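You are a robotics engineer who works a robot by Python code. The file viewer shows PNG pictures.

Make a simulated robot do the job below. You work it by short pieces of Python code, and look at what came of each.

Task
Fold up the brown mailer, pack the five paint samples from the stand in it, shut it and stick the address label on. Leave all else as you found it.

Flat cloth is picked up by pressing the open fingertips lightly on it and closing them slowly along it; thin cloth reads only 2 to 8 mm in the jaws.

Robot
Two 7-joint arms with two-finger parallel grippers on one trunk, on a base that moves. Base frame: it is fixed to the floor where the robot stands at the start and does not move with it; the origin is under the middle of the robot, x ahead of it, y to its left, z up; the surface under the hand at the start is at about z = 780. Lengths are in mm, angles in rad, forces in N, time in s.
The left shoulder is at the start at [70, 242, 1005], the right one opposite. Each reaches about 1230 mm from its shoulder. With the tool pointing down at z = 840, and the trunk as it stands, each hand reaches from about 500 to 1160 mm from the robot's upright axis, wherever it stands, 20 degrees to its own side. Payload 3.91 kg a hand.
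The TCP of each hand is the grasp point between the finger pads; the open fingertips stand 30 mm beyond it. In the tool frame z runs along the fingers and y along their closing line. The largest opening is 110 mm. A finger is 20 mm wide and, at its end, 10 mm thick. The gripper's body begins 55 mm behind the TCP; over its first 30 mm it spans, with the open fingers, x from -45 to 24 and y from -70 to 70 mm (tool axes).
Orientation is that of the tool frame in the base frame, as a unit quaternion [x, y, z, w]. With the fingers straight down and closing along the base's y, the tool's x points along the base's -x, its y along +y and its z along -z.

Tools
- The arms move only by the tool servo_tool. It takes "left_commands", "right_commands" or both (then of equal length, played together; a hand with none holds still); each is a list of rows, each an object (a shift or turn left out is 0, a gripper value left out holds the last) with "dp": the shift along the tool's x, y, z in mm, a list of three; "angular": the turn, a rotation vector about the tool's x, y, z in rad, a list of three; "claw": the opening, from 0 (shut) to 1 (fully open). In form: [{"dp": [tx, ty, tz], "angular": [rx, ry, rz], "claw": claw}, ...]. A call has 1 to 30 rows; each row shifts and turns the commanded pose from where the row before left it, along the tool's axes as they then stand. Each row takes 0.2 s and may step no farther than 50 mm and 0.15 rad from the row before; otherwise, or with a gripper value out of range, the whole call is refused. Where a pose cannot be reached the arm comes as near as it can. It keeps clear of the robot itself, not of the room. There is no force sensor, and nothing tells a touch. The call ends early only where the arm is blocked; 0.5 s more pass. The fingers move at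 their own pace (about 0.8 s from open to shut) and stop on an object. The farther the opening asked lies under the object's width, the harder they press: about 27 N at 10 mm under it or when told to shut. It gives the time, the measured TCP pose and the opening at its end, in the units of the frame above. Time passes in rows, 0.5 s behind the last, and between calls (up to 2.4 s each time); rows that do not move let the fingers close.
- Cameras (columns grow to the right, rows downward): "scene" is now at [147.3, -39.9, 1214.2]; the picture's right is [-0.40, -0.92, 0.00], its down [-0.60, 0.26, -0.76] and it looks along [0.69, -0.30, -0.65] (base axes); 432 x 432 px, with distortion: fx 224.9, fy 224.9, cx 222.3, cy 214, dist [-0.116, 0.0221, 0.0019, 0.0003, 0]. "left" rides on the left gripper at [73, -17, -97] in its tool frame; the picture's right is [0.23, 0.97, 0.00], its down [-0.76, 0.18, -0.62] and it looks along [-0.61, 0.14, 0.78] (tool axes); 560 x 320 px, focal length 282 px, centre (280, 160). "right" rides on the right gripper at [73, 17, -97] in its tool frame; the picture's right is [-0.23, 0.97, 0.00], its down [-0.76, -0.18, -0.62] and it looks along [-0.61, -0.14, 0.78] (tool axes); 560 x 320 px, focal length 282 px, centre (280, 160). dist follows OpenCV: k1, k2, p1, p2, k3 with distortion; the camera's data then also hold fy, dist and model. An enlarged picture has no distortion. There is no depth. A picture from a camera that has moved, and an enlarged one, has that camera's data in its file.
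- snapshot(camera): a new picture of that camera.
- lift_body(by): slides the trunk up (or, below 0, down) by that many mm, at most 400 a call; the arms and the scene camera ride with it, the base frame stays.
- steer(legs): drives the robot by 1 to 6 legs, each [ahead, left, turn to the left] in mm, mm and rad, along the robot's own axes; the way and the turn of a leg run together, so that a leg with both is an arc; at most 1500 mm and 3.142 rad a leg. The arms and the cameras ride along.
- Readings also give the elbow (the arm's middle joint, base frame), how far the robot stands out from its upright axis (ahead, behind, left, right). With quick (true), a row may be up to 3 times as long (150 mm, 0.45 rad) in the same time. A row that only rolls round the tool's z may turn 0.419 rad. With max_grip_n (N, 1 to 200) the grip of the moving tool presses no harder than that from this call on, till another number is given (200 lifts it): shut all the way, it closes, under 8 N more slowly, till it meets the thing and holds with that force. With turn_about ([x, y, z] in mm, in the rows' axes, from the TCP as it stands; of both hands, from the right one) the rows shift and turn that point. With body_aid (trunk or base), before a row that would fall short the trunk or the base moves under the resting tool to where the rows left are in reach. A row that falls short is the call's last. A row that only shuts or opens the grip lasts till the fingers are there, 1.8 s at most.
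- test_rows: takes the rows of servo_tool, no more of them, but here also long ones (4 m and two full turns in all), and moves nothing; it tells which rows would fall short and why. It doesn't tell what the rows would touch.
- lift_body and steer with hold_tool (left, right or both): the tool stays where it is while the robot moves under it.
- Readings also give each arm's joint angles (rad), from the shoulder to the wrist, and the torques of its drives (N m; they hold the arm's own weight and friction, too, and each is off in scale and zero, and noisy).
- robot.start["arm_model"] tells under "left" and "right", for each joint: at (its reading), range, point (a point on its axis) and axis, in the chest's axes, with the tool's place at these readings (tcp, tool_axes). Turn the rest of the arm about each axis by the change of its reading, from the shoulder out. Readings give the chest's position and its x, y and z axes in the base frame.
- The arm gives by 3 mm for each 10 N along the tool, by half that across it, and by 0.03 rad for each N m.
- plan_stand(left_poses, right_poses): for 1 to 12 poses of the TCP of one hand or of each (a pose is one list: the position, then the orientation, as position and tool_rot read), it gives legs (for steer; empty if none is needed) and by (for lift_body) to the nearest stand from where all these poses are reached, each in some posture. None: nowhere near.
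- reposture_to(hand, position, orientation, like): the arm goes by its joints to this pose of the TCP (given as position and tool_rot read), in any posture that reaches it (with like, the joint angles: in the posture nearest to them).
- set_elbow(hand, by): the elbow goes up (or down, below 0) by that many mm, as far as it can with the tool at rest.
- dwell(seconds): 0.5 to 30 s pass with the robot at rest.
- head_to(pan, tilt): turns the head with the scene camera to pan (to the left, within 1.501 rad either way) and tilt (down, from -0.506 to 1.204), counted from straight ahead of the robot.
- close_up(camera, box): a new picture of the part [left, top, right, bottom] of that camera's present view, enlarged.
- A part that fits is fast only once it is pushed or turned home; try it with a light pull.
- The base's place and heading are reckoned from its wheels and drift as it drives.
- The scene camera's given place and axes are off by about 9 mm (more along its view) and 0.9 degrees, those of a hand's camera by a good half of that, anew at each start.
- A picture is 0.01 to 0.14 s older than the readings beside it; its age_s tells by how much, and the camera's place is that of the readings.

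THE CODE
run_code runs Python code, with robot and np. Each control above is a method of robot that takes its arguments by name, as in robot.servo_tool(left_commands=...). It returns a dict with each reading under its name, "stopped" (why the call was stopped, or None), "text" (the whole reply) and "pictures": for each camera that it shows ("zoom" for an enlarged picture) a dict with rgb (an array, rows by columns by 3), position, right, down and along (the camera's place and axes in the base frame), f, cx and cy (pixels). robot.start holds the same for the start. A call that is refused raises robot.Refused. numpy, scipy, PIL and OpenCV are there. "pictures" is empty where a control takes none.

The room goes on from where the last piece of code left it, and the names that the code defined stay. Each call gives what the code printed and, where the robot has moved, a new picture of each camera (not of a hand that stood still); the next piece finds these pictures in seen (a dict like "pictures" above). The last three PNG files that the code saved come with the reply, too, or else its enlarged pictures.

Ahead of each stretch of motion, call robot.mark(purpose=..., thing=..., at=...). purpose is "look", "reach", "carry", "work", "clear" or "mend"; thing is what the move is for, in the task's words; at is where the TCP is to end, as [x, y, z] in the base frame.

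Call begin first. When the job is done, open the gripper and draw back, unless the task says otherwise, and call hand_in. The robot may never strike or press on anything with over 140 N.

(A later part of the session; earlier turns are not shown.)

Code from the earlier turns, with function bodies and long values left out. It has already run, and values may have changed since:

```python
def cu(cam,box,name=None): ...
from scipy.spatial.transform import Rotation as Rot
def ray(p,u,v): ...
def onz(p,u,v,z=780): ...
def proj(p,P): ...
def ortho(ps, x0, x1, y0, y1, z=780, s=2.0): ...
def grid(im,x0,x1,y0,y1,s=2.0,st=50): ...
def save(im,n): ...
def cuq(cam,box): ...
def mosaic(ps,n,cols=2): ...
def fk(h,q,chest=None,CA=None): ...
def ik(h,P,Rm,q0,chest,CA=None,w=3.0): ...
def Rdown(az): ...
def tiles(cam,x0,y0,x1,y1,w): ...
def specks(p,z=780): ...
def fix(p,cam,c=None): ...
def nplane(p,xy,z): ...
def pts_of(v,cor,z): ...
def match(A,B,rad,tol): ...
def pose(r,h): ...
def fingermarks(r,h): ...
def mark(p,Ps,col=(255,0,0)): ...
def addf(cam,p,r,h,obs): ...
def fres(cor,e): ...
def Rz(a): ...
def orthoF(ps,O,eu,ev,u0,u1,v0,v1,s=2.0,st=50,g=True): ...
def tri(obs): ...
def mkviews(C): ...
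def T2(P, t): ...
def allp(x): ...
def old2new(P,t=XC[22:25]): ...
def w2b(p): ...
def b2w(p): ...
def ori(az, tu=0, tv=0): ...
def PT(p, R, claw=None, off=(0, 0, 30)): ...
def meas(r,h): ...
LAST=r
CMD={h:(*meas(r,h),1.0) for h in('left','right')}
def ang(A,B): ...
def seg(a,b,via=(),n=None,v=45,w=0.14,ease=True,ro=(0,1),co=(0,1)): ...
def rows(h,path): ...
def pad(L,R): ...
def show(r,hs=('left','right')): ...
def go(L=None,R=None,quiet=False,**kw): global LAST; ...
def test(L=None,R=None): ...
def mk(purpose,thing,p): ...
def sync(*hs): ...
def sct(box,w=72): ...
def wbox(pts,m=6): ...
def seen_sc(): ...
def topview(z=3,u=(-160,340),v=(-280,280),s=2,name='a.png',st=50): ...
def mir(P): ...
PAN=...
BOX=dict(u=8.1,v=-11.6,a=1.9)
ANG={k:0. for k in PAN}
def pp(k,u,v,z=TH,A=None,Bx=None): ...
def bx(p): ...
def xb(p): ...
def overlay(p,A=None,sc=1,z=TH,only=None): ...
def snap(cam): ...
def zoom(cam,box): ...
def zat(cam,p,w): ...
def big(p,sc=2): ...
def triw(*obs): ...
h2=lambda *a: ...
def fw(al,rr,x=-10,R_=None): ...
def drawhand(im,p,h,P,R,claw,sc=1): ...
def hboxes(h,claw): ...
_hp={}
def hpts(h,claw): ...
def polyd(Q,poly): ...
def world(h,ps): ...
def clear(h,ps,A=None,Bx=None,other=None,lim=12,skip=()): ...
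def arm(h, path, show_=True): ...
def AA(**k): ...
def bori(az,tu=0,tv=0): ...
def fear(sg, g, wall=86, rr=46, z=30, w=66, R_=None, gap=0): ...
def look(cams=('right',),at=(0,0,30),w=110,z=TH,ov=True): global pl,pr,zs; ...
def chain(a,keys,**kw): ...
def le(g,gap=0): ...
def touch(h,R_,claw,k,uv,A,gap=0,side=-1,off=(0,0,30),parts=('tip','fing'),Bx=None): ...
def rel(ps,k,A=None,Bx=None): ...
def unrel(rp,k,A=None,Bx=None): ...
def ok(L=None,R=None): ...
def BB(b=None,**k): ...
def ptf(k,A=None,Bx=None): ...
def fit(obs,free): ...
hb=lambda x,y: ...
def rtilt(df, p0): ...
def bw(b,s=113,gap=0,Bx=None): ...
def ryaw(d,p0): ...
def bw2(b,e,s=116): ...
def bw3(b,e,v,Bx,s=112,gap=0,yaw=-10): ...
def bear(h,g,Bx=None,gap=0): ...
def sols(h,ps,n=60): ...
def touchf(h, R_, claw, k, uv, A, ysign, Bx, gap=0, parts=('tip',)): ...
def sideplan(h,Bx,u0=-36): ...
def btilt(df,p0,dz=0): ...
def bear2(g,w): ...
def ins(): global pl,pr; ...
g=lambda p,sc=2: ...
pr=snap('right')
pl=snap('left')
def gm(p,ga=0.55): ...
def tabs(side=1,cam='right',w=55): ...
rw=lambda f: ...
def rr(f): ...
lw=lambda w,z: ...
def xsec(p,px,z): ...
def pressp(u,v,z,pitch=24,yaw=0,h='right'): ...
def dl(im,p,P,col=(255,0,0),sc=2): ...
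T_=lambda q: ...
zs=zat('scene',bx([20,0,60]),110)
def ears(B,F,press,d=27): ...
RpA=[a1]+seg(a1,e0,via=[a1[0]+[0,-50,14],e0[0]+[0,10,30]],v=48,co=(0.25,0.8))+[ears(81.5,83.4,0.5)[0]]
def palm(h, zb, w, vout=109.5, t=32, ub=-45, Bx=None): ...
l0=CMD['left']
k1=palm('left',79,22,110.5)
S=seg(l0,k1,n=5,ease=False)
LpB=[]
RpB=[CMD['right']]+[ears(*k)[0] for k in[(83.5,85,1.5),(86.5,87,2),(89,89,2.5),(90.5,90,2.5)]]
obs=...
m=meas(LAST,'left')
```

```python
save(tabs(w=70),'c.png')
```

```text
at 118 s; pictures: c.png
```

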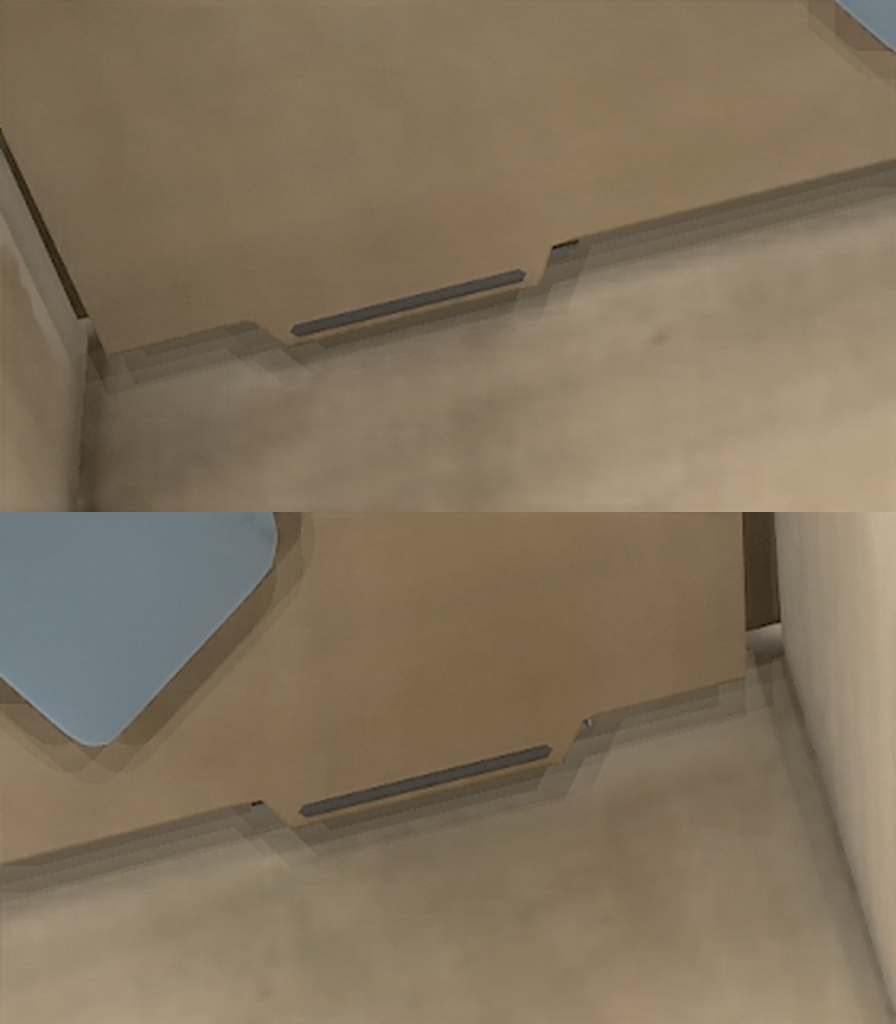

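```python
BOX.update(v=102.9,a=-11.6)
l0=CMD['left']
ks=[palm('left',77.5,19,112,ub=-58),palm('left',75,13.5,110.3,ub=-56),palm('left',74,9.4,109.5,ub=-56),palm('left',72,9.4,109.5,ub=-56),palm('left',69.5,9.4,109.5,ub=-56),palm('left',67,9.4,109.5,ub=-56),palm('left',65,9.4,109.5,ub=-56)]
Lp=seg(l0,ks[0],n=2,ease=False)+ks[1:]+[ks[-1]]*2
for ps in Lp: print(xb(ps[0]+ps[1][:,2]*30).round(1),round(ps[2]*110),clear('left',ps,AA(Sl=60,Il=120),BOX,skip=('Fel','Bel')))
mk('work','left side wall of the mailer (press tabs home)',Lp[-1])
if ok(Lp,None): go(L=Lp)
save(tabs(w=70),'c.png'); m=meas(LAST,'left'); print('block',xb(m[0]+m[1]@[-44,0,-61.5]))
look(('left',),at=(20,0,60),ov=False)
```

```text
[ 21.3 104.3  24. ] 20 {'Ol': ('fing', 2.4), 'Sl': ('fing', 2.5), 'Il': ('tip', 6.5)}
[ 27.8 102.5  23.2] 19 {'Ol': ('fing', 2.5), 'Sl': ('fing', 2.5), 'Il': ('tip', 7.8)}
[ 29.8 103.6  20.7] 14 {'Ol': ('fing', 0.7), 'Sl': ('fing', 0.8), 'Il': ('tip', 4.0)}
[ 29.8 104.8  19.7] 9 {'base': ('tip', 11.6), 'Ol': ('fing', 0.3), 'Sl': ('fing', 0.4), 'Il': ('tip', 1.1)}
[ 29.8 104.8  17.7] 9 {'base': ('tip', 9.6), 'F': ('body', 11.4), 'Ol': ('fing', 0.3), 'Sl': ('fing', 0.4), 'Il': ('tip', 1.1)}
[ 29.8 104.8  15.2] 9 {'base': ('tip', 7.1), 'F': ('body', 9.0), 'Ol': ('fing', 0.3), 'Sl': ('fing', 0.4), 'Il': ('tip', 1.1), 'table': ('tip', 9.9)}
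[ 29.8 104.8  12.7] 9 {'base': ('tip', 4.6), 'F': ('body', 6.6), 'Ol': ('fing', 0.3), 'Sl': ('rail', 0.2), 'Il': ('rail', 0.2), 'table': ('tip', 7.4)}
[ 29.8 104.8  10.7] 9 {'base': ('tip', 2.6), 'F': ('body', 4.9), 'Ol': ('fing', 0.3), 'Sl': ('rail', -0.8), 'Il': ('rail', -0.9), 'table': ('tip', 5.4)}
[ 29.8 104.8  10.7] 9 {'base': ('tip', 2.6), 'F': ('body', 4.9), 'Ol': ('fing', 0.3), 'Sl': ('rail', -0.8), 'Il': ('rail', -0.9), 'table': ('tip', 5.4)}
[ 29.8 104.8  10.7] 9 {'base': ('tip', 2.6), 'F': ('body', 4.9), 'Ol': ('fing', 0.3), 'Sl': ('rail', -0.8), 'Il': ('rail', -0.9), 'table': ('tip', 5.4)}
10 rows: every row is in reach
left tip [ 63.1 199.4  16.2] err [-0.8 -0.3  5.7] rot err [0.3 1.1 0. ] w 9.7 q [0.639, 0.785, -1.087, 1.862, -2.625, 1.131, 0.84] elb [-373.  605.  258.]
right tip [ 2.6 17.8 68.9] err [ 2.5 -1.5  1.8] rot err [ 0.   0.1 -0.1] w 68.2 q [0.429, 0.586, -0.833, 1.735, -1.463, 0.728, -1.077] elb [-417. -517.  162.]
block [-56.19 104.33  72.09]
at 121 s; pictures: scene, left, c.png, a.png, b.png
```

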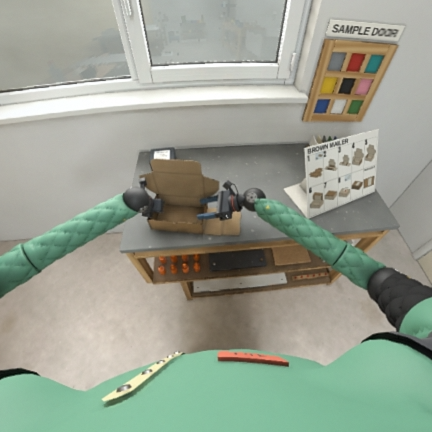

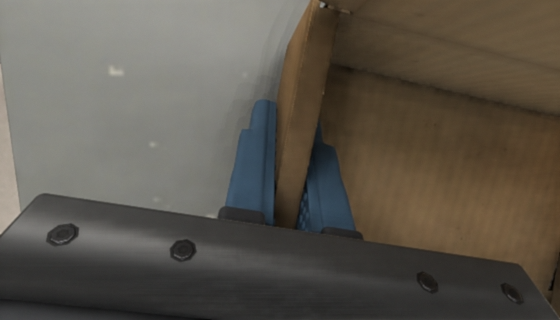

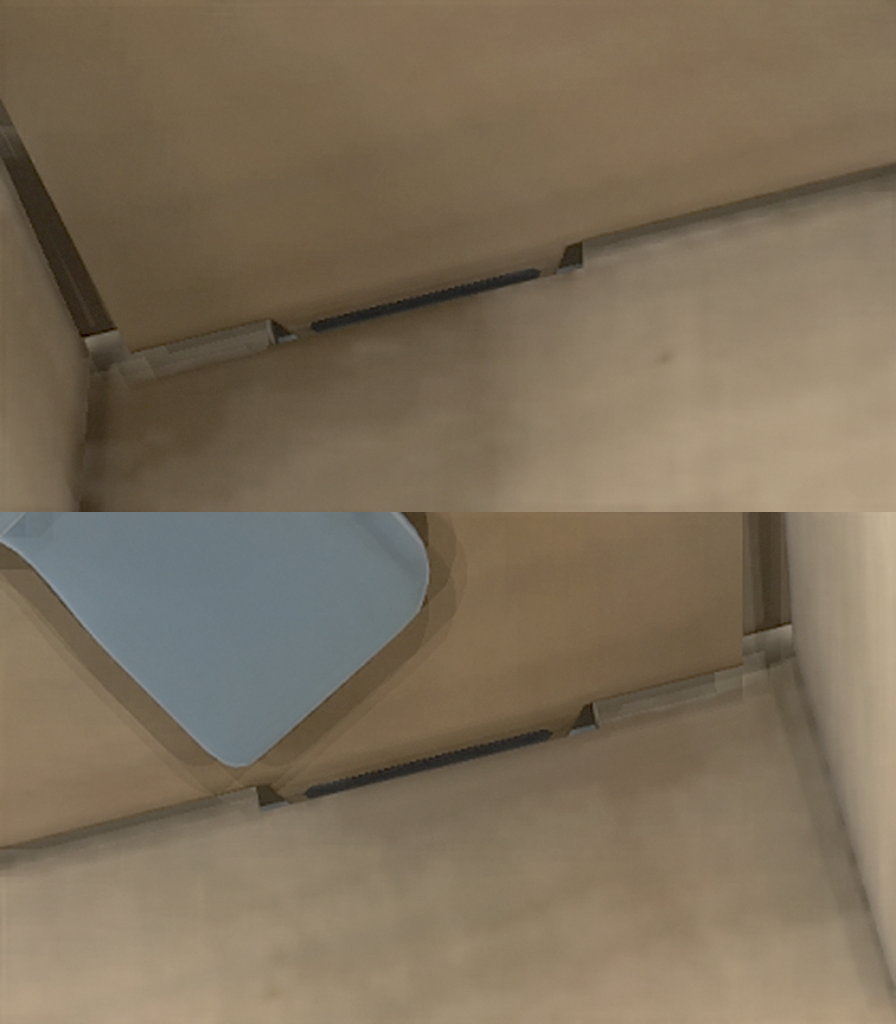

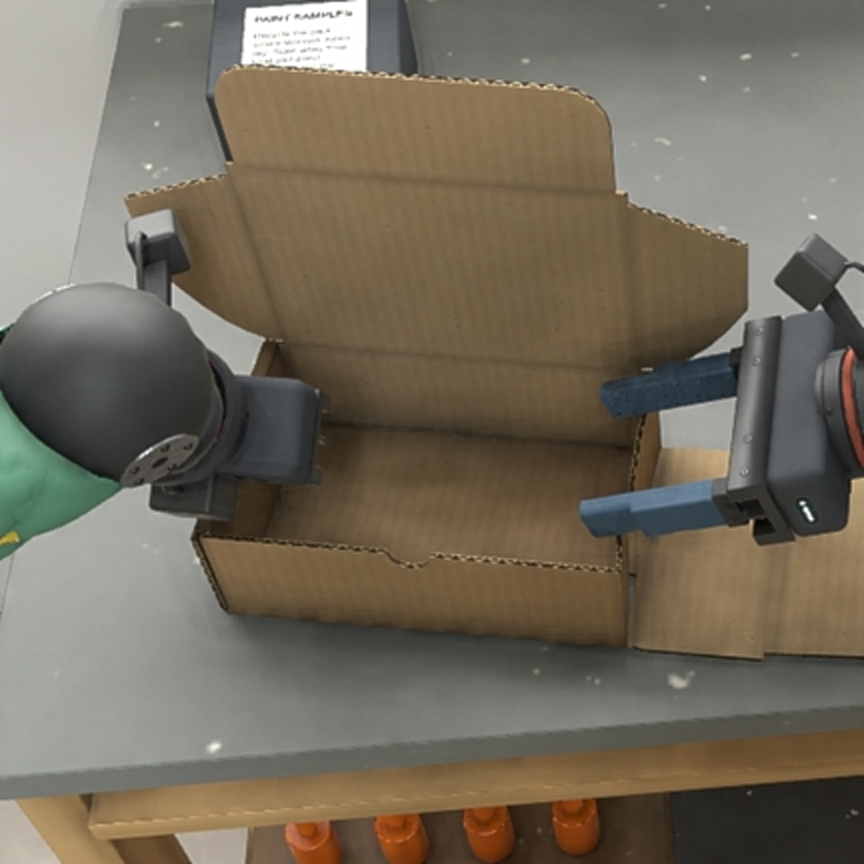

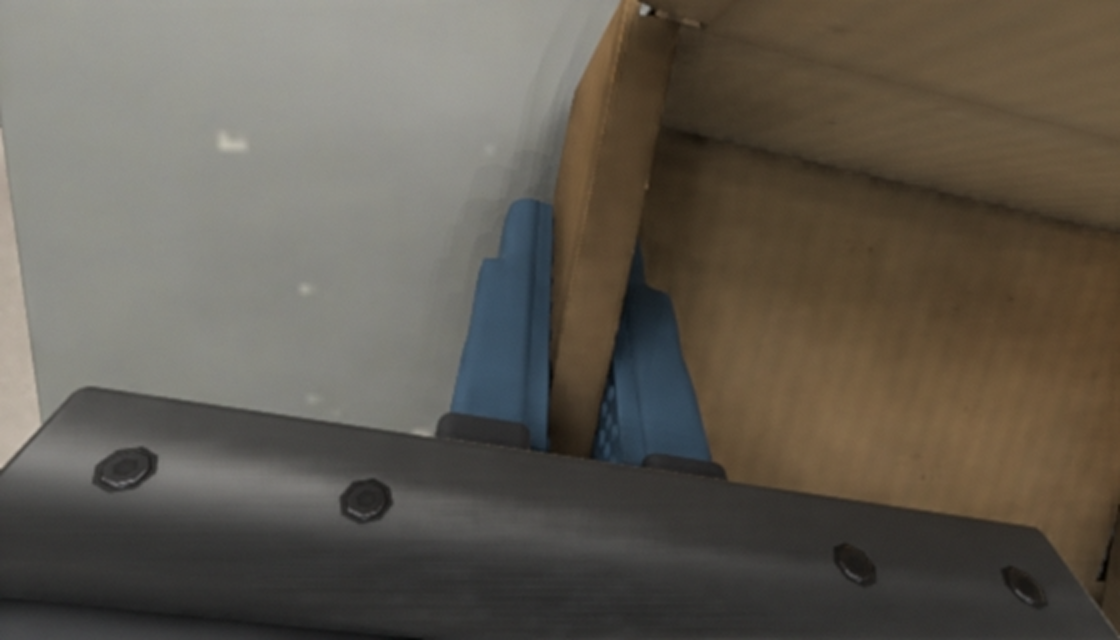

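```python
P_=lambda z,w:palm('left',z,w,104.75+w/2,ub=-56)
Lp=[P_(63.5,9.4)]*5+[P_(63.5,18)]*2+[P_(68,18),P_(73,18),P_(77,18)]
mk('work','left side wall of the mailer (check that the tabs hold)',Lp[-1])
if ok(Lp,None): go(L=Lp)
save(tabs(w=70),'c.png'); m=meas(LAST,'left'); print('block',xb(m[0]+m[1]@[-44,0,-61.5]))
look(('left',),at=(20,0,60),ov=False)
```

```text
10 rows: every row is in reach
left tip [ 64.5 199.5  22.1] err [ 0.1 -0.2 -0.6] rot err [ 0.2 -0.   0.1] w 17.8 q [0.635, 0.791, -1.082, 1.876, -2.642, 1.127, 0.846] elb [-371.  607.  259.]
right tip [ 1.1 19.1 68.3] err [ 1.1 -0.3  1.3] rot err [-0.2  0.1  0.1] w 68.9 q [0.431, 0.588, -0.834, 1.74, -1.466, 0.73, -1.072] elb [-416. -516.  161.]
block [-55.87 104.35  76.49]
at 123 s; pictures: scene, left, c.png, a.png, b.png
```

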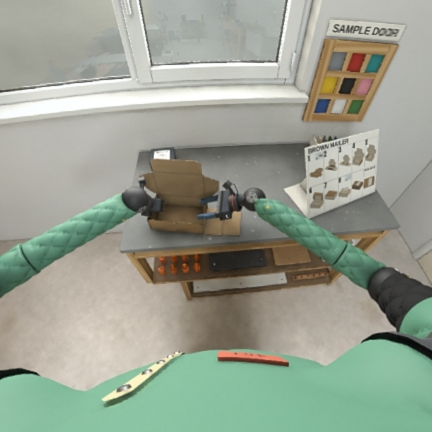

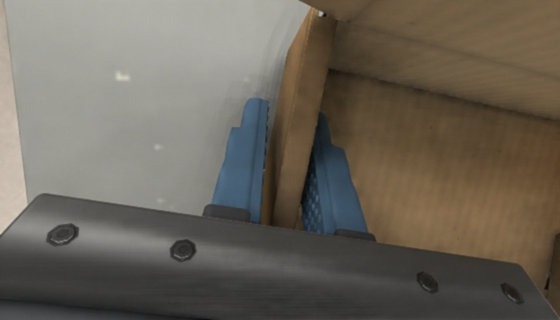

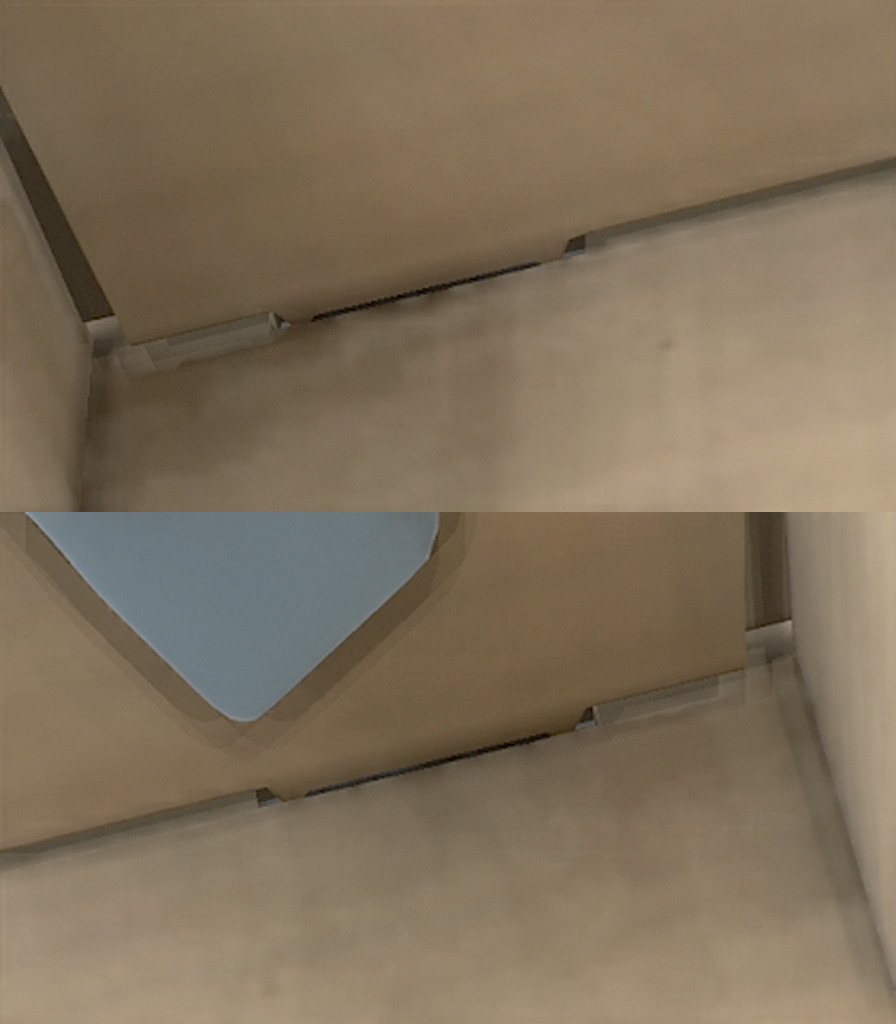

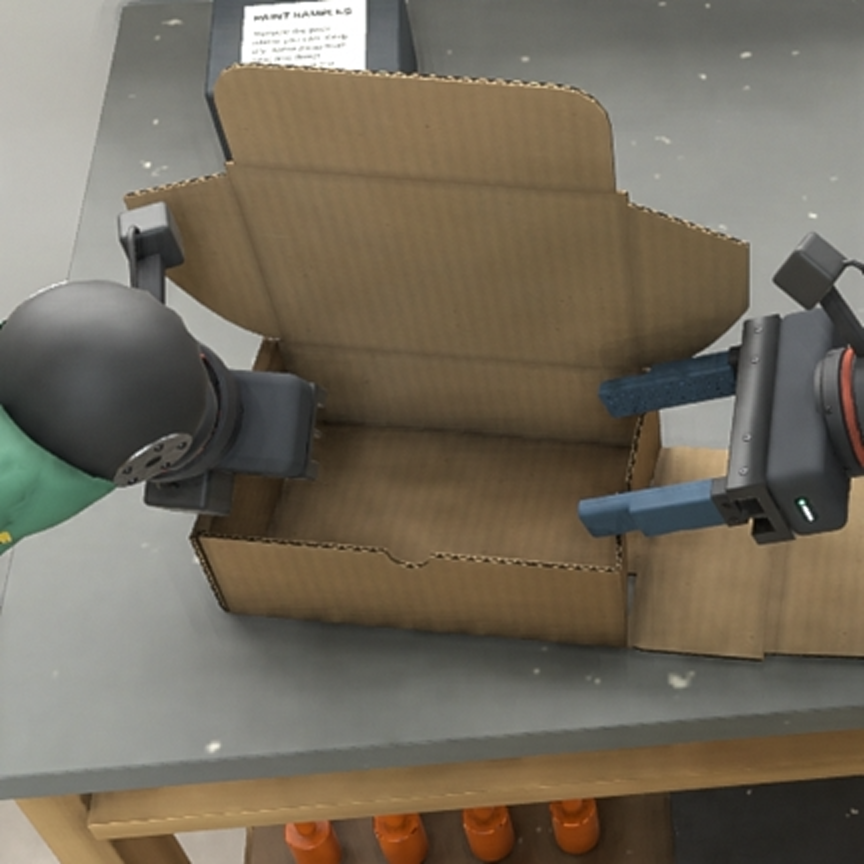

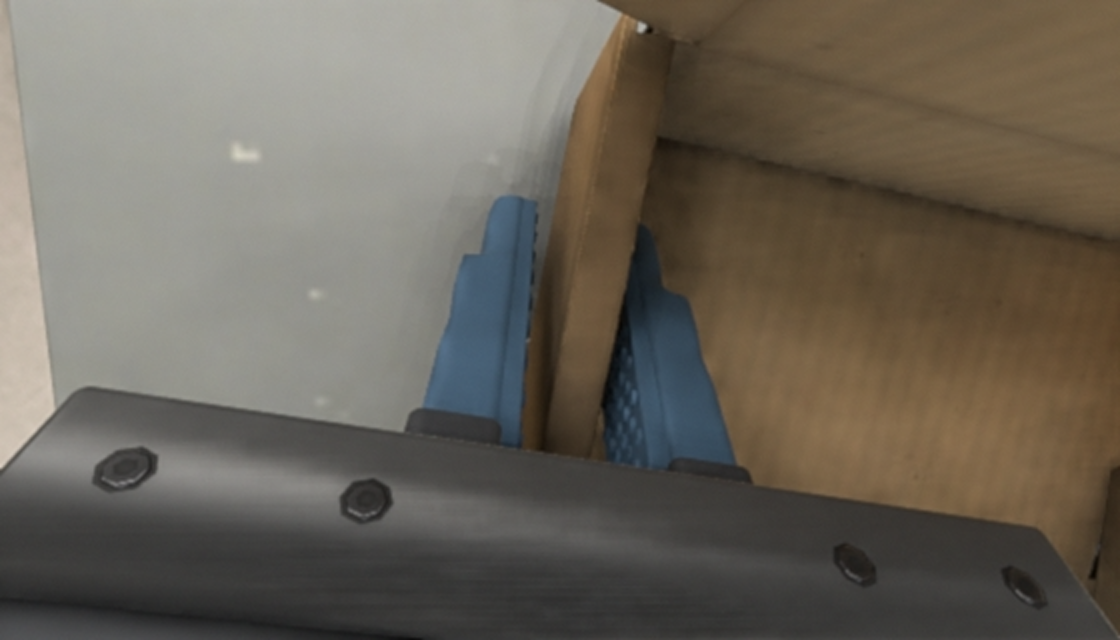

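```python
ANG.update(Sl=88,Il=92,F=90,B=90,L=-2,Ber=84,Fer=101)
LG=palm('left',73,0,104.75,ub=-56); relL=rel(LG,'base')
B0=dict(BOX); B1=BB(u=6,v=106,a=-2,roll=0,z=0); B1r=BB(B1,roll=-8.5)
def bmix(a,b,f): return {k:a.get(k,0)*(1-f)+b.get(k,0)*f for k in set(a)|set(b)}
Lp=[(LG[0],LG[1],14/110),LG,LG,LG]+[unrel(relL,'base',None,bmix(B0,B1r,f)) for f in(0.08,0.25,0.45,0.65,0.85,1)]
Bs=[B0]*4+[bmix(B0,B1r,f) for f in(0.08,0.25,0.45,0.65,0.85,1)]
Rt50=Rz(np.radians(B1['a']))@ori(0,0,50); yi=float(np.sign(ori(0)[1,1]))
U0=10
under=touchf('right',Rt50,0,'Ir',(U0,-182.5-57),AA(),yi,B1r,gap=9,parts=('tip','fing'))
out_=(under[0]+[0,-32,4],under[1],0.)
r0=CMD['right']; a1=(r0[0]+[0,0,15],r0[1],r0[2])
Rp=[r0,r0,a1]+seg(a1,out_,via=[a1[0]+[0,-40,45],out_[0]+[0,-30,90]],v=45,w=0.145,co=(0.05,0.5))
print(len(Lp),len(Rp))
for i,ps in enumerate(Rp): print((ps[0]+ps[1][:,2]*30).round(),round(ps[2]*110),clear('right',ps,ANG,Bs[min(i,len(Bs)-1)]))
print(ok(Lp,Rp))
```

```text
10 16
[ 0. 19. 67.] 69 {'Fer': ('tip', -1.0), 'Ber': ('tip', -1.1), 'Dr': ('rail', 9.0)}
[ 0. 19. 67.] 69 {'Fer': ('tip', -1.0), 'Ber': ('tip', -1.1), 'Dr': ('rail', 9.0)}
[ 0. 19. 82.] 69 {'Fer': ('tip', 9.3), 'Ber': ('tip', 11.8), 'Dr': ('rail', 7.5)}
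[ 0. 14. 87.] 69 {'Dr': ('rail', 8.2)}
[ 1.  2. 94.] 63 {'Ber': ('tip', 10.4)}
[  2. -19. 102.] 49 {}
[  3. -40. 106.] 35 {}
[  4. -62. 108.] 21 {}
[  5. -85. 108.] 7 {}
[   6. -107.  106.] 0 {}
[   7. -128.  100.] 0 {}
[   8. -149.   91.] 0 {}
[   8. -164.   75.] 0 {}
[   8. -171.   54.] 0 {}
[   8. -170.   39.] 0 {'card': ('wrist', 38)}
[   8. -168.   32.] 0 {'card': ('wrist', 38)}
16 rows: every row is in reach
True
at 123 s; pictures: scene
```

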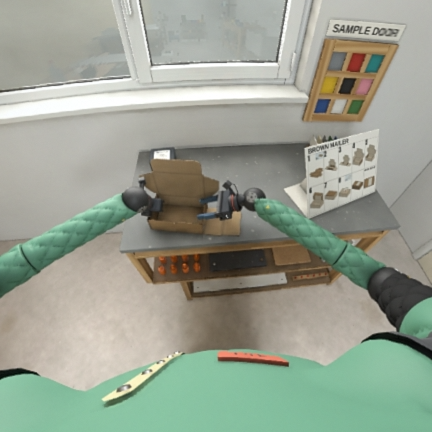

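```python
_hb0=hboxes
def hboxes(h,claw):
    return [b for b in _hb0(h,claw) if b[0]!='body']+[('body',(-25,24),(-55,55),(-104,-73)),('block',(-44,-20),(-16,16),(-98,-61.5))]
_hp.clear()
Ry=lambda d:Rot.from_rotvec([0,np.radians(d),0]).as_matrix()
def sideplan2(h,Bx,us,ss):
    sg=1 if h=='left' else -1; s='l' if sg>0 else 'r'; out=[]
    def Rt(t,i): return Rz(np.radians(Bx['a']))@ori(0,0,-t*sg)@Ry(ss[i])
    yi=float(np.sign(-sg*ori(0)[1,1]))
    def A_(t1,ph): return AA(**{'O'+s:t1,'S'+s:ph/2,'I'+s:ph/2,'Be'+s:89,'Fe'+s:89,'B':89,'F':89})
    for i,(t1,ph,t,w,d) in enumerate([(0,0,50,0,60),(8,5,50,0,59),(19,12,50,0,58),(31,20,50,4,56),(43,31,50,14,55),(52,46,50,26,53),(57,63,50,38,51)]):
        A=A_(t1,ph); out.append((touchf(h,Rt(t,i),w/110,'I'+s,(us[i],sg*(182.5+d)),A,yi,Bx,parts=('tip','fing')),A))
    for i,(t1,ph,t,d) in enumerate([(64,76,48,50),(76,77,42,49),(86,79,35,48),(89,92,28,48),(89,107,21,48),(89,122,14,48),(89,137,8,48),(89,151,4,48),(89,163,1,48),(89.5,172,0,48)],7):
        R_=Rt(t,i); A=A_(t1,ph); Ro,to=ptf('O'+s,A,Bx)
        def gapo(w):
            ps=touchf(h,R_,w/110,'I'+s,(us[i],sg*(182.5+d)),A,yi,Bx)
            P,N=hpts(h,w/110); m=np.isin(N,('tip','fing'))&(P[:,1]*yi<0); Q=(ps[0]+P[m]@R_.T-to)@Ro
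            mm=polyd(Q[:,:2],PAN['O'+s][2])<0.8
            return (-Q[mm,2].max() if mm.any() else np.nan),ps
        ws=np.arange(11,80,1.1); g_=np.array([gapo(w)[0] for w in ws])
        okk=np.where((g_>=-0.3)&(g_<1.5))[0]; w=ws[okk[0]] if len(okk) else ws[np.nanargmin(np.abs(g_))]
        out.append((gapo(w)[1],A))
    return out
ss=[0,0,0,2,5,8,11,14,17,20,23,26,29,31,32,32,32]; us=[20]*3+list(np.linspace(21,31,14))
SP=sideplan2('right',B1,us,ss)
for ps,A in SP: print((ps[0]+ps[1][:,2]*30).round(),round(ps[2]*110),A['Or'],A['Sr']*2,clear('right',ps,A,B1,other=unrel(relL,'base',None,B1)))
arm('right',Rp+[p for p,_ in SP[2:]])
```

```text
[  17. -140.  -17.] 0 0 0.0 {'Ir': ('tip', -0.0), 'table': ('tip', -25.0)}
[  17. -140.   10.] 0 8 5.0 {'Ir': ('tip', -0.3), 'table': ('tip', 2.8)}
[  18. -130.   45.] 0 19 12.0 {'Ir': ('tip', 0.0)}
[  19. -111.   75.] 4 31 20.0 {'Ir': ('tip', -0.0)}
[ 21. -85.  95.] 14 43 31.0 {'Ir': ('tip', -0.0)}
[ 23. -56. 101.] 26 52 46.0 {'Ir': ('tip', 0.0)}
[ 24. -33.  93.] 38 57 63.0 {'Sr': ('tip', 9.7), 'Ir': ('tip', 0.0)}
[ 26. -17.  81.] 53 64 76.0 {'Or': ('tip', -0.1), 'Sr': ('tip', 0.7), 'Ir': ('tip', -0.0)}
[27.  0. 78.] 56 76 77.0 {'Or': ('tip', 0.6), 'Sr': ('tip', 5.0), 'Ir': ('tip', -0.0)}
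[28. 13. 74.] 57 86 79.0 {'Ber': ('tip', 5.9), 'Or': ('tip', 0.1), 'Sr': ('tip', 7.4), 'Ir': ('tip', -0.0)}
[29. 19. 64.] 58 89 92.0 {'Ber': ('tip', 3.3), 'Or': ('tip', 0.3), 'Sr': ('tip', 10.2), 'Ir': ('tip', 0.0)}
[30. 19. 56.] 55 89 107.0 {'Ber': ('tip', 2.9), 'Or': ('tip', 0.0), 'Sr': ('tip', 9.3), 'Ir': ('tip', 0.0)}
[31. 18. 48.] 49 89 122.0 {'Ber': ('tip', 2.6), 'Or': ('tip', -0.2), 'Sr': ('fing', 7.0), 'Ir': ('tip', 0.0)}
[32. 15. 40.] 43 89 137.0 {'Ber': ('tip', 3.2), 'Or': ('tip', 0.5), 'Sr': ('fing', 5.1), 'Ir': ('tip', -0.0)}
[32. 11. 32.] 34 89 151.0 {'Fer': ('fing', 9.3), 'Ber': ('tip', 3.2), 'Or': ('tip', 0.6), 'Sr': ('fing', 2.9), 'Ir': ('tip', 0.0)}
[33.  7. 27.] 24 89 163.0 {'Fer': ('fing', 6.5), 'Ber': ('tip', 2.5), 'Or': ('tip', -0.1), 'Sr': ('fing', -0.0), 'Ir': ('tip', 0.0)}
[33.  3. 23.] 18 89.5 172.0 {'Fer': ('fing', 5.8), 'Ber': ('fing', 3.1), 'Or': ('fing', 0.6), 'Sr': ('fing', 0.6), 'Ir': ('tip', 0.0)}
right q [ 0.72  0.46 -1.24  1.81 -2.85  1.44  1.25] elbow [-293. -447.  207.] card clearance 45 ik err 0.0
at 123 s; pictures: none, as the robot has not moved
```

```python
U0=20
under=touchf('right',Rt50,0,'Ir',(U0,-182.5-57),AA(),yi,B1r,gap=9,parts=('tip','fing'))
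out_=(under[0]+[0,-28,5],under[1],0.)
Rp=[r0,r0,a1]+seg(a1,out_,via=[a1[0]+[-6,-40,45],out_[0]+[0,-34,90]],v=48,w=0.148,co=(0.05,0.5))
print([clear('right',ps,ANG,Bs[min(i,len(Bs)-1)]) for i,ps in enumerate(Rp)])
mk('reach','right side flap of the mailer',Rp[-1])
if ok(Lp,Rp): go(L=Lp,R=Rp)
BOX.update(B1r)
look(('right',),at=(20,-70,40),w=130)
```

```text
[{'Fer': ('tip', -1.0), 'Ber': ('tip', -1.1), 'Dr': ('rail', 9.0)}, {'Fer': ('tip', -1.0), 'Ber': ('tip', -1.1), 'Dr': ('rail', 9.0)}, {'Fer': ('tip', 9.3), 'Ber': ('tip', 11.8), 'Dr': ('rail', 7.5)}, {'Dr': ('rail', 8.7)}, {'Ber': ('tip', 10.4)}, {}, {}, {}, {}, {}, {}, {}, {}, {'card': ('wrist', 36)}, {'card': ('wrist', 35)}, {'card': ('wrist', 36)}]
16 rows: every row is in reach
left tip [ 40.3 210.3  20.6] err [ 0.8 -2.3  1.6] rot err [ 0.5 -0.  -0.1] w 9.1 q [0.545, 0.822, -1.004, 1.927, -2.648, 1.096, 1.026] elb [-406.  621.  249.]
right tip [  17.9 -165.5   30.6] err [ 0.4 -0.7  0.5] rot err [-0.  -0.2  0.2] w 0.0 q [0.562, 0.815, -0.916, 1.669, -1.431, 0.977, 0.4] elb [-405. -612.  253.]
at 128 s; pictures: scene, right, left, a.png, b.png
```

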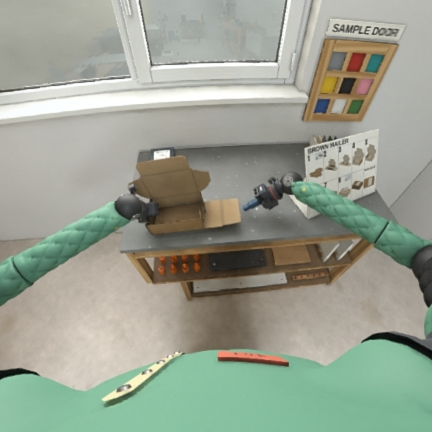

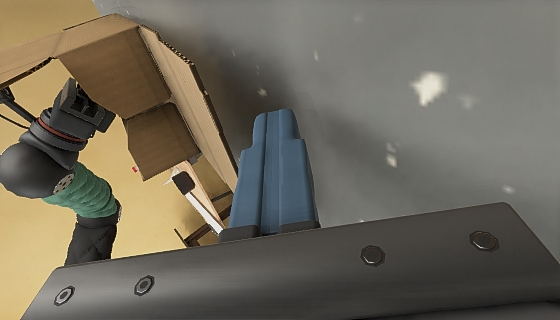

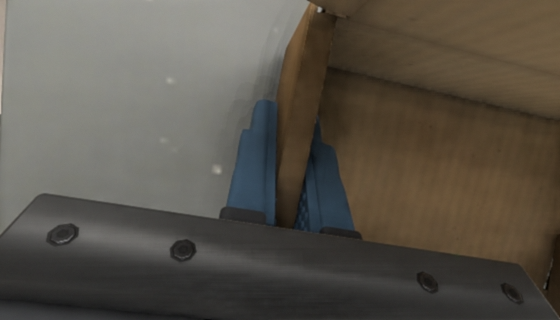

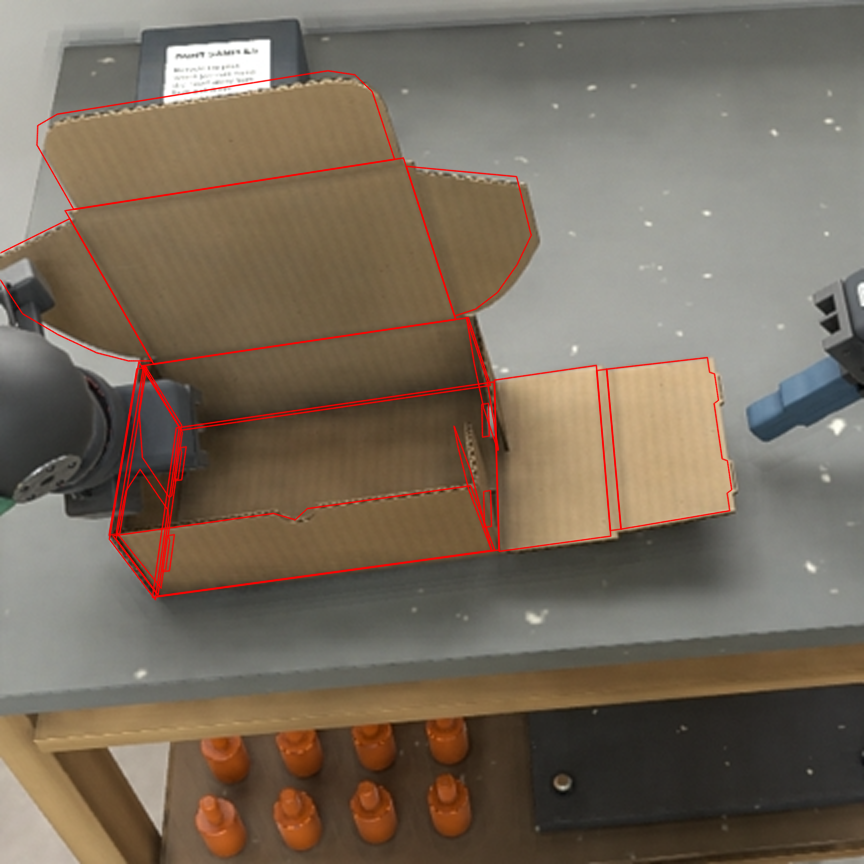

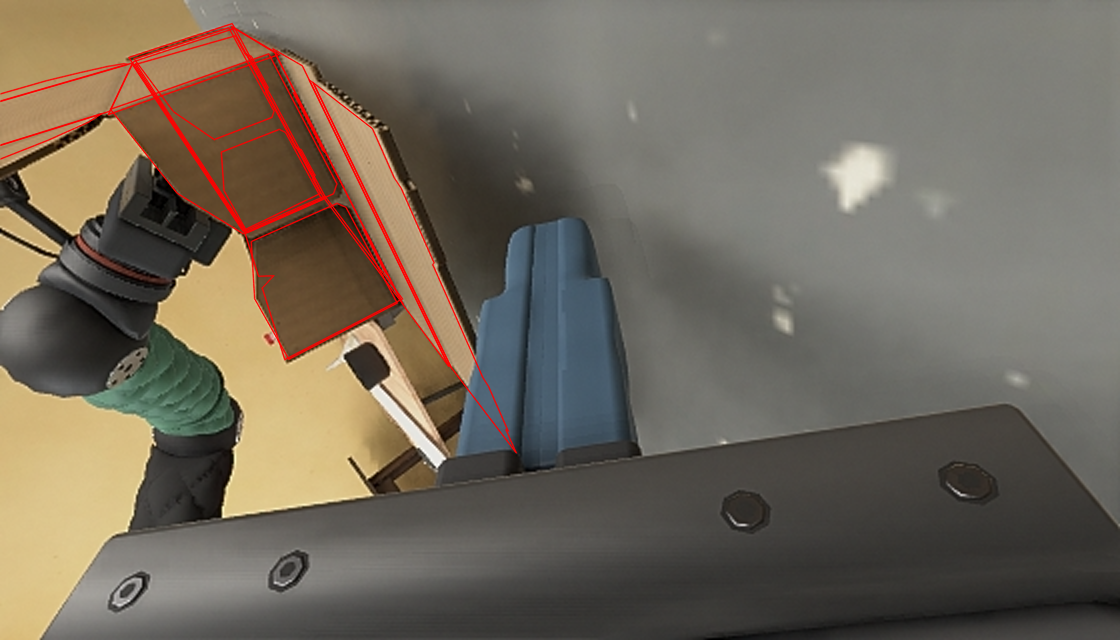

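```python
obs=[(zs,'F',(-134,105,1.5),h2(118,535)),(zs,'F',(-134,-105,1.5),h2(473,486)),(zs,'Or',(-67.5,-176,3),h2(617,535)),(zs,'Or',(67.5,-176,3),h2(599,365)),
(zs,'Dr',(236,-155.5,3),h2(526,184)),(zs,'Dr',(191,-155.5,3),h2(539,241)),(zs,'L',(262,-97,3),h2(413,163)),(zs,'F',(-66.5,105,0),h2(158,596)),(zs,'B',(133,105,1.5),h2(143,363)),(zs,'B',(133,-105,1.5),h2(474,316)),(zs,'Ir',(60.5,-248.5,3),h2(713,357)),(zs,'Ir',(-61,-248.5,3),h2(735,511)),
(pr,'F',(-134,-105,1.5),h2(289,359)),(pr,'F',(-66.5,-105,1.5),h2(401,302)),(pr,'B',(133,-105,1.5),h2(131,62)),(pr,'Ir',(60.5,-248.5,1.5),h2(311,62))]
sv=dict(BOX),dict(ANG)
fit(obs,['u','v','a','roll','F','B','L','Or'])
print(pp('Dr',191,-155.5,3),pp('Dr',191,-155.5,3)@[1,0,0]); R0,t0=ptf('base'); print([((pp('Dr',*c,3)-t0)@R0).round(1) for c in[(150,-127),(170,-143),(191,-155.5)]])
z1=zat('right',pp('Dr',170,-130),200); save(big({'rgb':gm(z1,0.8)}),'a.png')
```

```text
{'u': 8.2, 'v': 105.2, 'a': -1.0, 'roll': -6.9, 'F': 90.4, 'B': 86.8, 'L': 4.7, 'Or': 4.1} res [ 0.9  0.7  3.6  0.4 -2.  -2.3 -2.3 -1.9  0.1 -0.6 -0.6 -1.9  1.   1.4  2.   2.   1.1 -2.2 -1.1 -1.8 -5.  -4.7 -2.4 -5.8  2.8 -3.2  6.  -6.1 -8.6  8.8 12.
  8.2]
[ 73.76 -34.34 157.06] 73.75970895185884
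[array([  68.4, -127. ,   85.3]), array([  68.2, -143. ,  105.3]), array([  67.9, -155.5,  126.3])]
at 128 s; pictures: a.png
```

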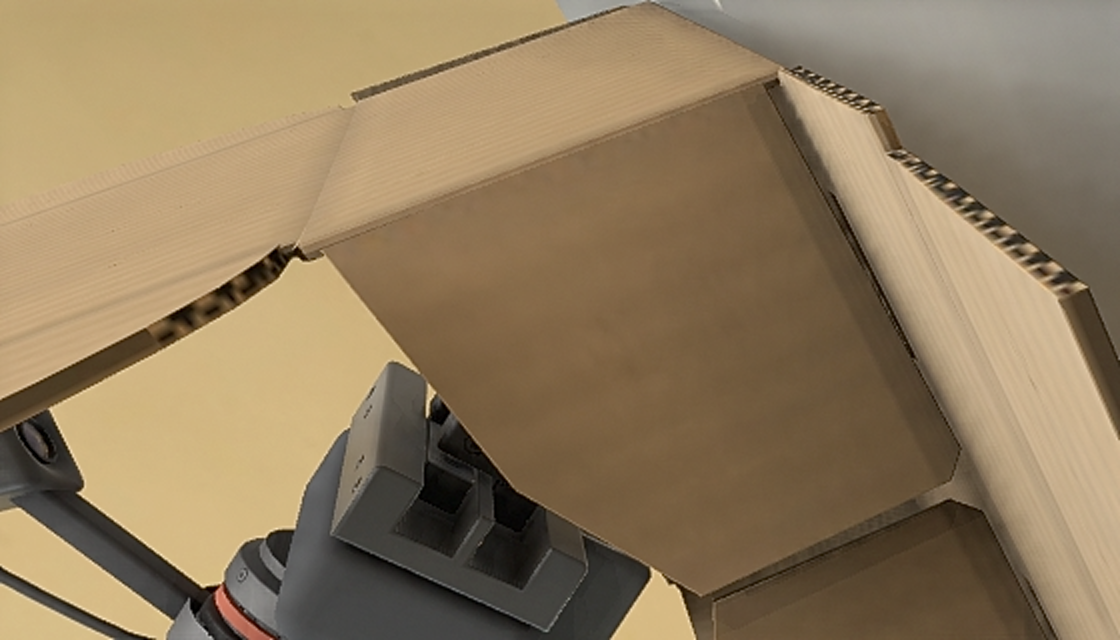

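```python
BOX.update(sv[0]); ANG.update(sv[1])
o2=obs[:12]+[(pr,'F',(-134,-105,1.5),h2(289,359)),(z1,'B',(133,-105,0),h2(303,249)),(z1,'B',(67,-105,0),h2(772,68)),(z1,'B',(133,105,0),h2(352,95)),(z1,'Or',(67.5,-176,1.5),h2(883,108))]
fit(o2,['u','v','a','roll','F','B','L','Or'])
R0,t0=ptf('base'); print([((pp('Dr',*c,3)-t0)@R0).round(1) for c in[(150,-127),(170,-143),(191,-155.5)]])
save(overlay(z1,sc=2,z=0),'a.png'); save(overlay(pr,sc=2,z=0),'b.png')
```

```text
{'u': 7.1, 'v': 103.5, 'a': -2.4, 'roll': -8.2, 'F': 90.7, 'B': 91.4, 'L': -2.0, 'Or': 0.7} res [-0.3 -0.9  1.2  0.4 -1.8  0.9  1.3  0.5 -1.1 -0.6 -0.6 -0.4 -1.1  0.7  2.1  0.6  2.5  0.5 -0.   1.5 -0.7  0.6 -1.1  0.2 -0.5  0.7  0.3 -1.6  0.6 -1.3  3.2
 -1.7 -1.4  0.1]
[array([  63.5, -127. ,   85.4]), array([  64.1, -143. ,  105.4]), array([  64.6, -155.5,  126.4])]
at 128 s; pictures: a.png, b.png
```

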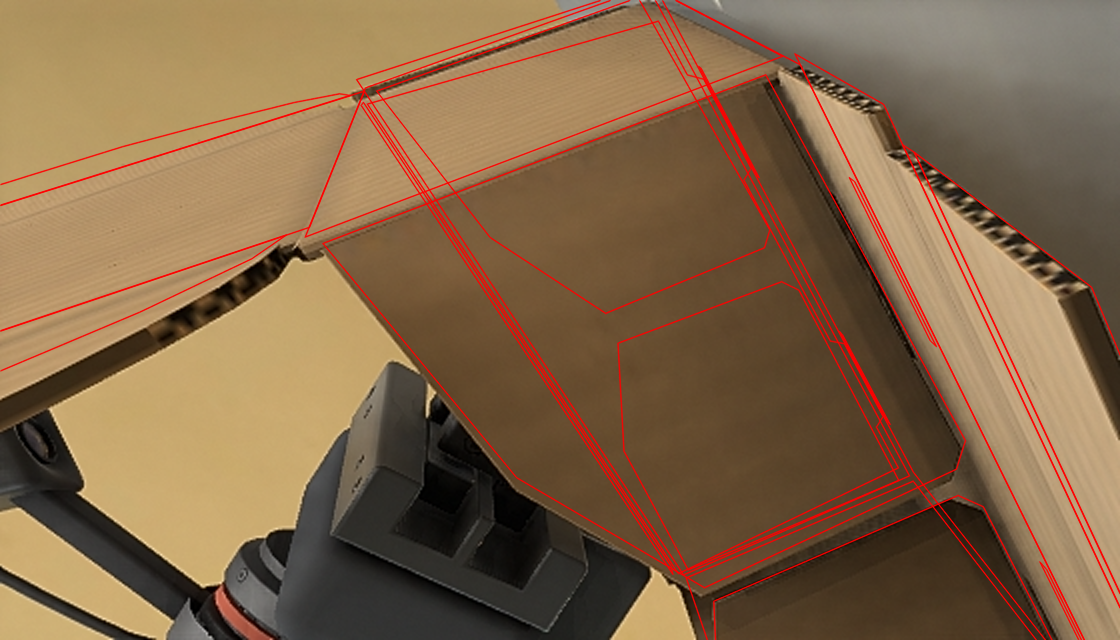

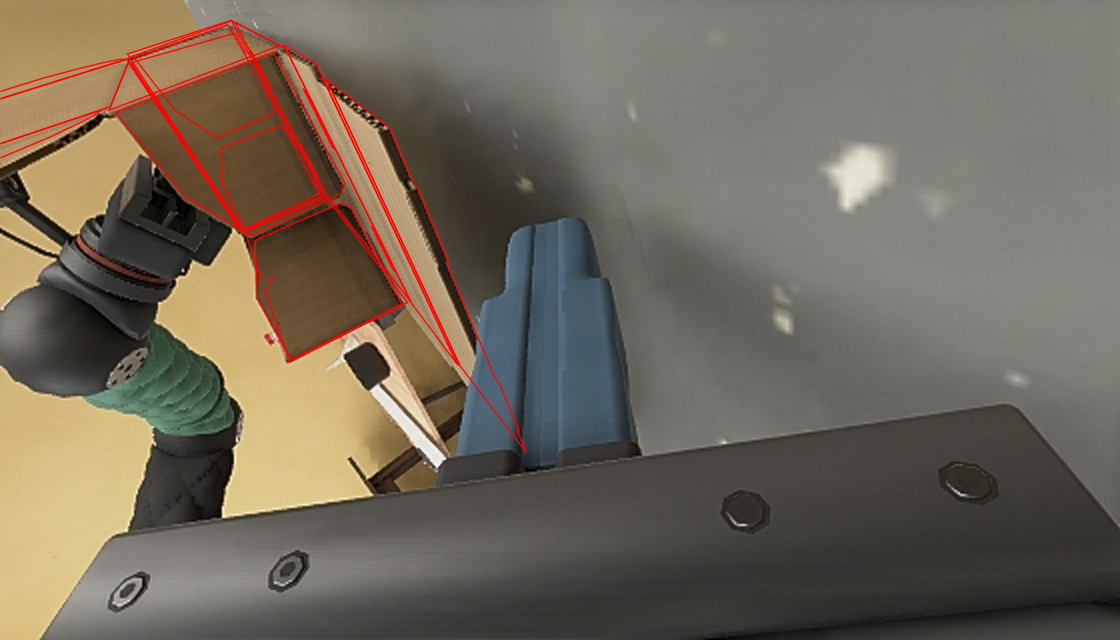

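```python
B1m=BB(u=6.5,v=104.2,a=-2.2,roll=0,z=0); B1mr=BB(B1m,roll=-8.2); ANG.update(Or=0,B=91,F=90.5,L=-2)
SP=sideplan2('right',B1m,us,ss)
under=touchf('right',Rt50,0,'Ir',(U0,-182.5-57),AA(),yi,B1mr,gap=7,parts=('tip','fing'))
Rp=chain(CMD['right'],[under]+[p for p,_ in SP[2:8]],v=40)
Lp=[CMD['left']]*2+[unrel(relL,'base',None,bmix(B1r,B1,f)) for f in(0.3,0.7,1)]
print(len(Rp),[(p[0]+p[1][:,2]*30).round() for p in Rp])
mk('work','right side wall of the mailer',Rp[-1])
if ok(Lp,Rp): go(L=Lp,R=Rp)
BOX.update(B1m); ANG.update(SP[7][1])
look(('right',),at=(20,-40,40),w=110)
```

```text
7 [array([  17., -139.,   25.]), array([  17., -132.,   45.]), array([  19., -112.,   75.]), array([ 21., -86.,  95.]), array([ 23., -58., 101.]), array([ 24., -35.,  93.]), array([ 26., -19.,  81.])]
7 rows: every row is in reach
left tip [ 38.  208.1  18.6] err [-1.3 -1.7 -0.1] rot err [0.3 0.2 0. ] w 9.1 q [0.583, 0.789, -1.058, 1.929, -2.74, 1.234, 1.03] elb [-387.  604.  251.]
right tip [ 24.5 -19.2  81.9] err [-1.4 -0.4  0.8] rot err [-0.   0.2 -0.2] w 53.0 q [0.607, 0.686, -0.998, 1.854, -1.983, 0.799, 0.962] elb [-364. -556.  225.]
at 130 s; pictures: scene, right, left, a.png, b.png
```

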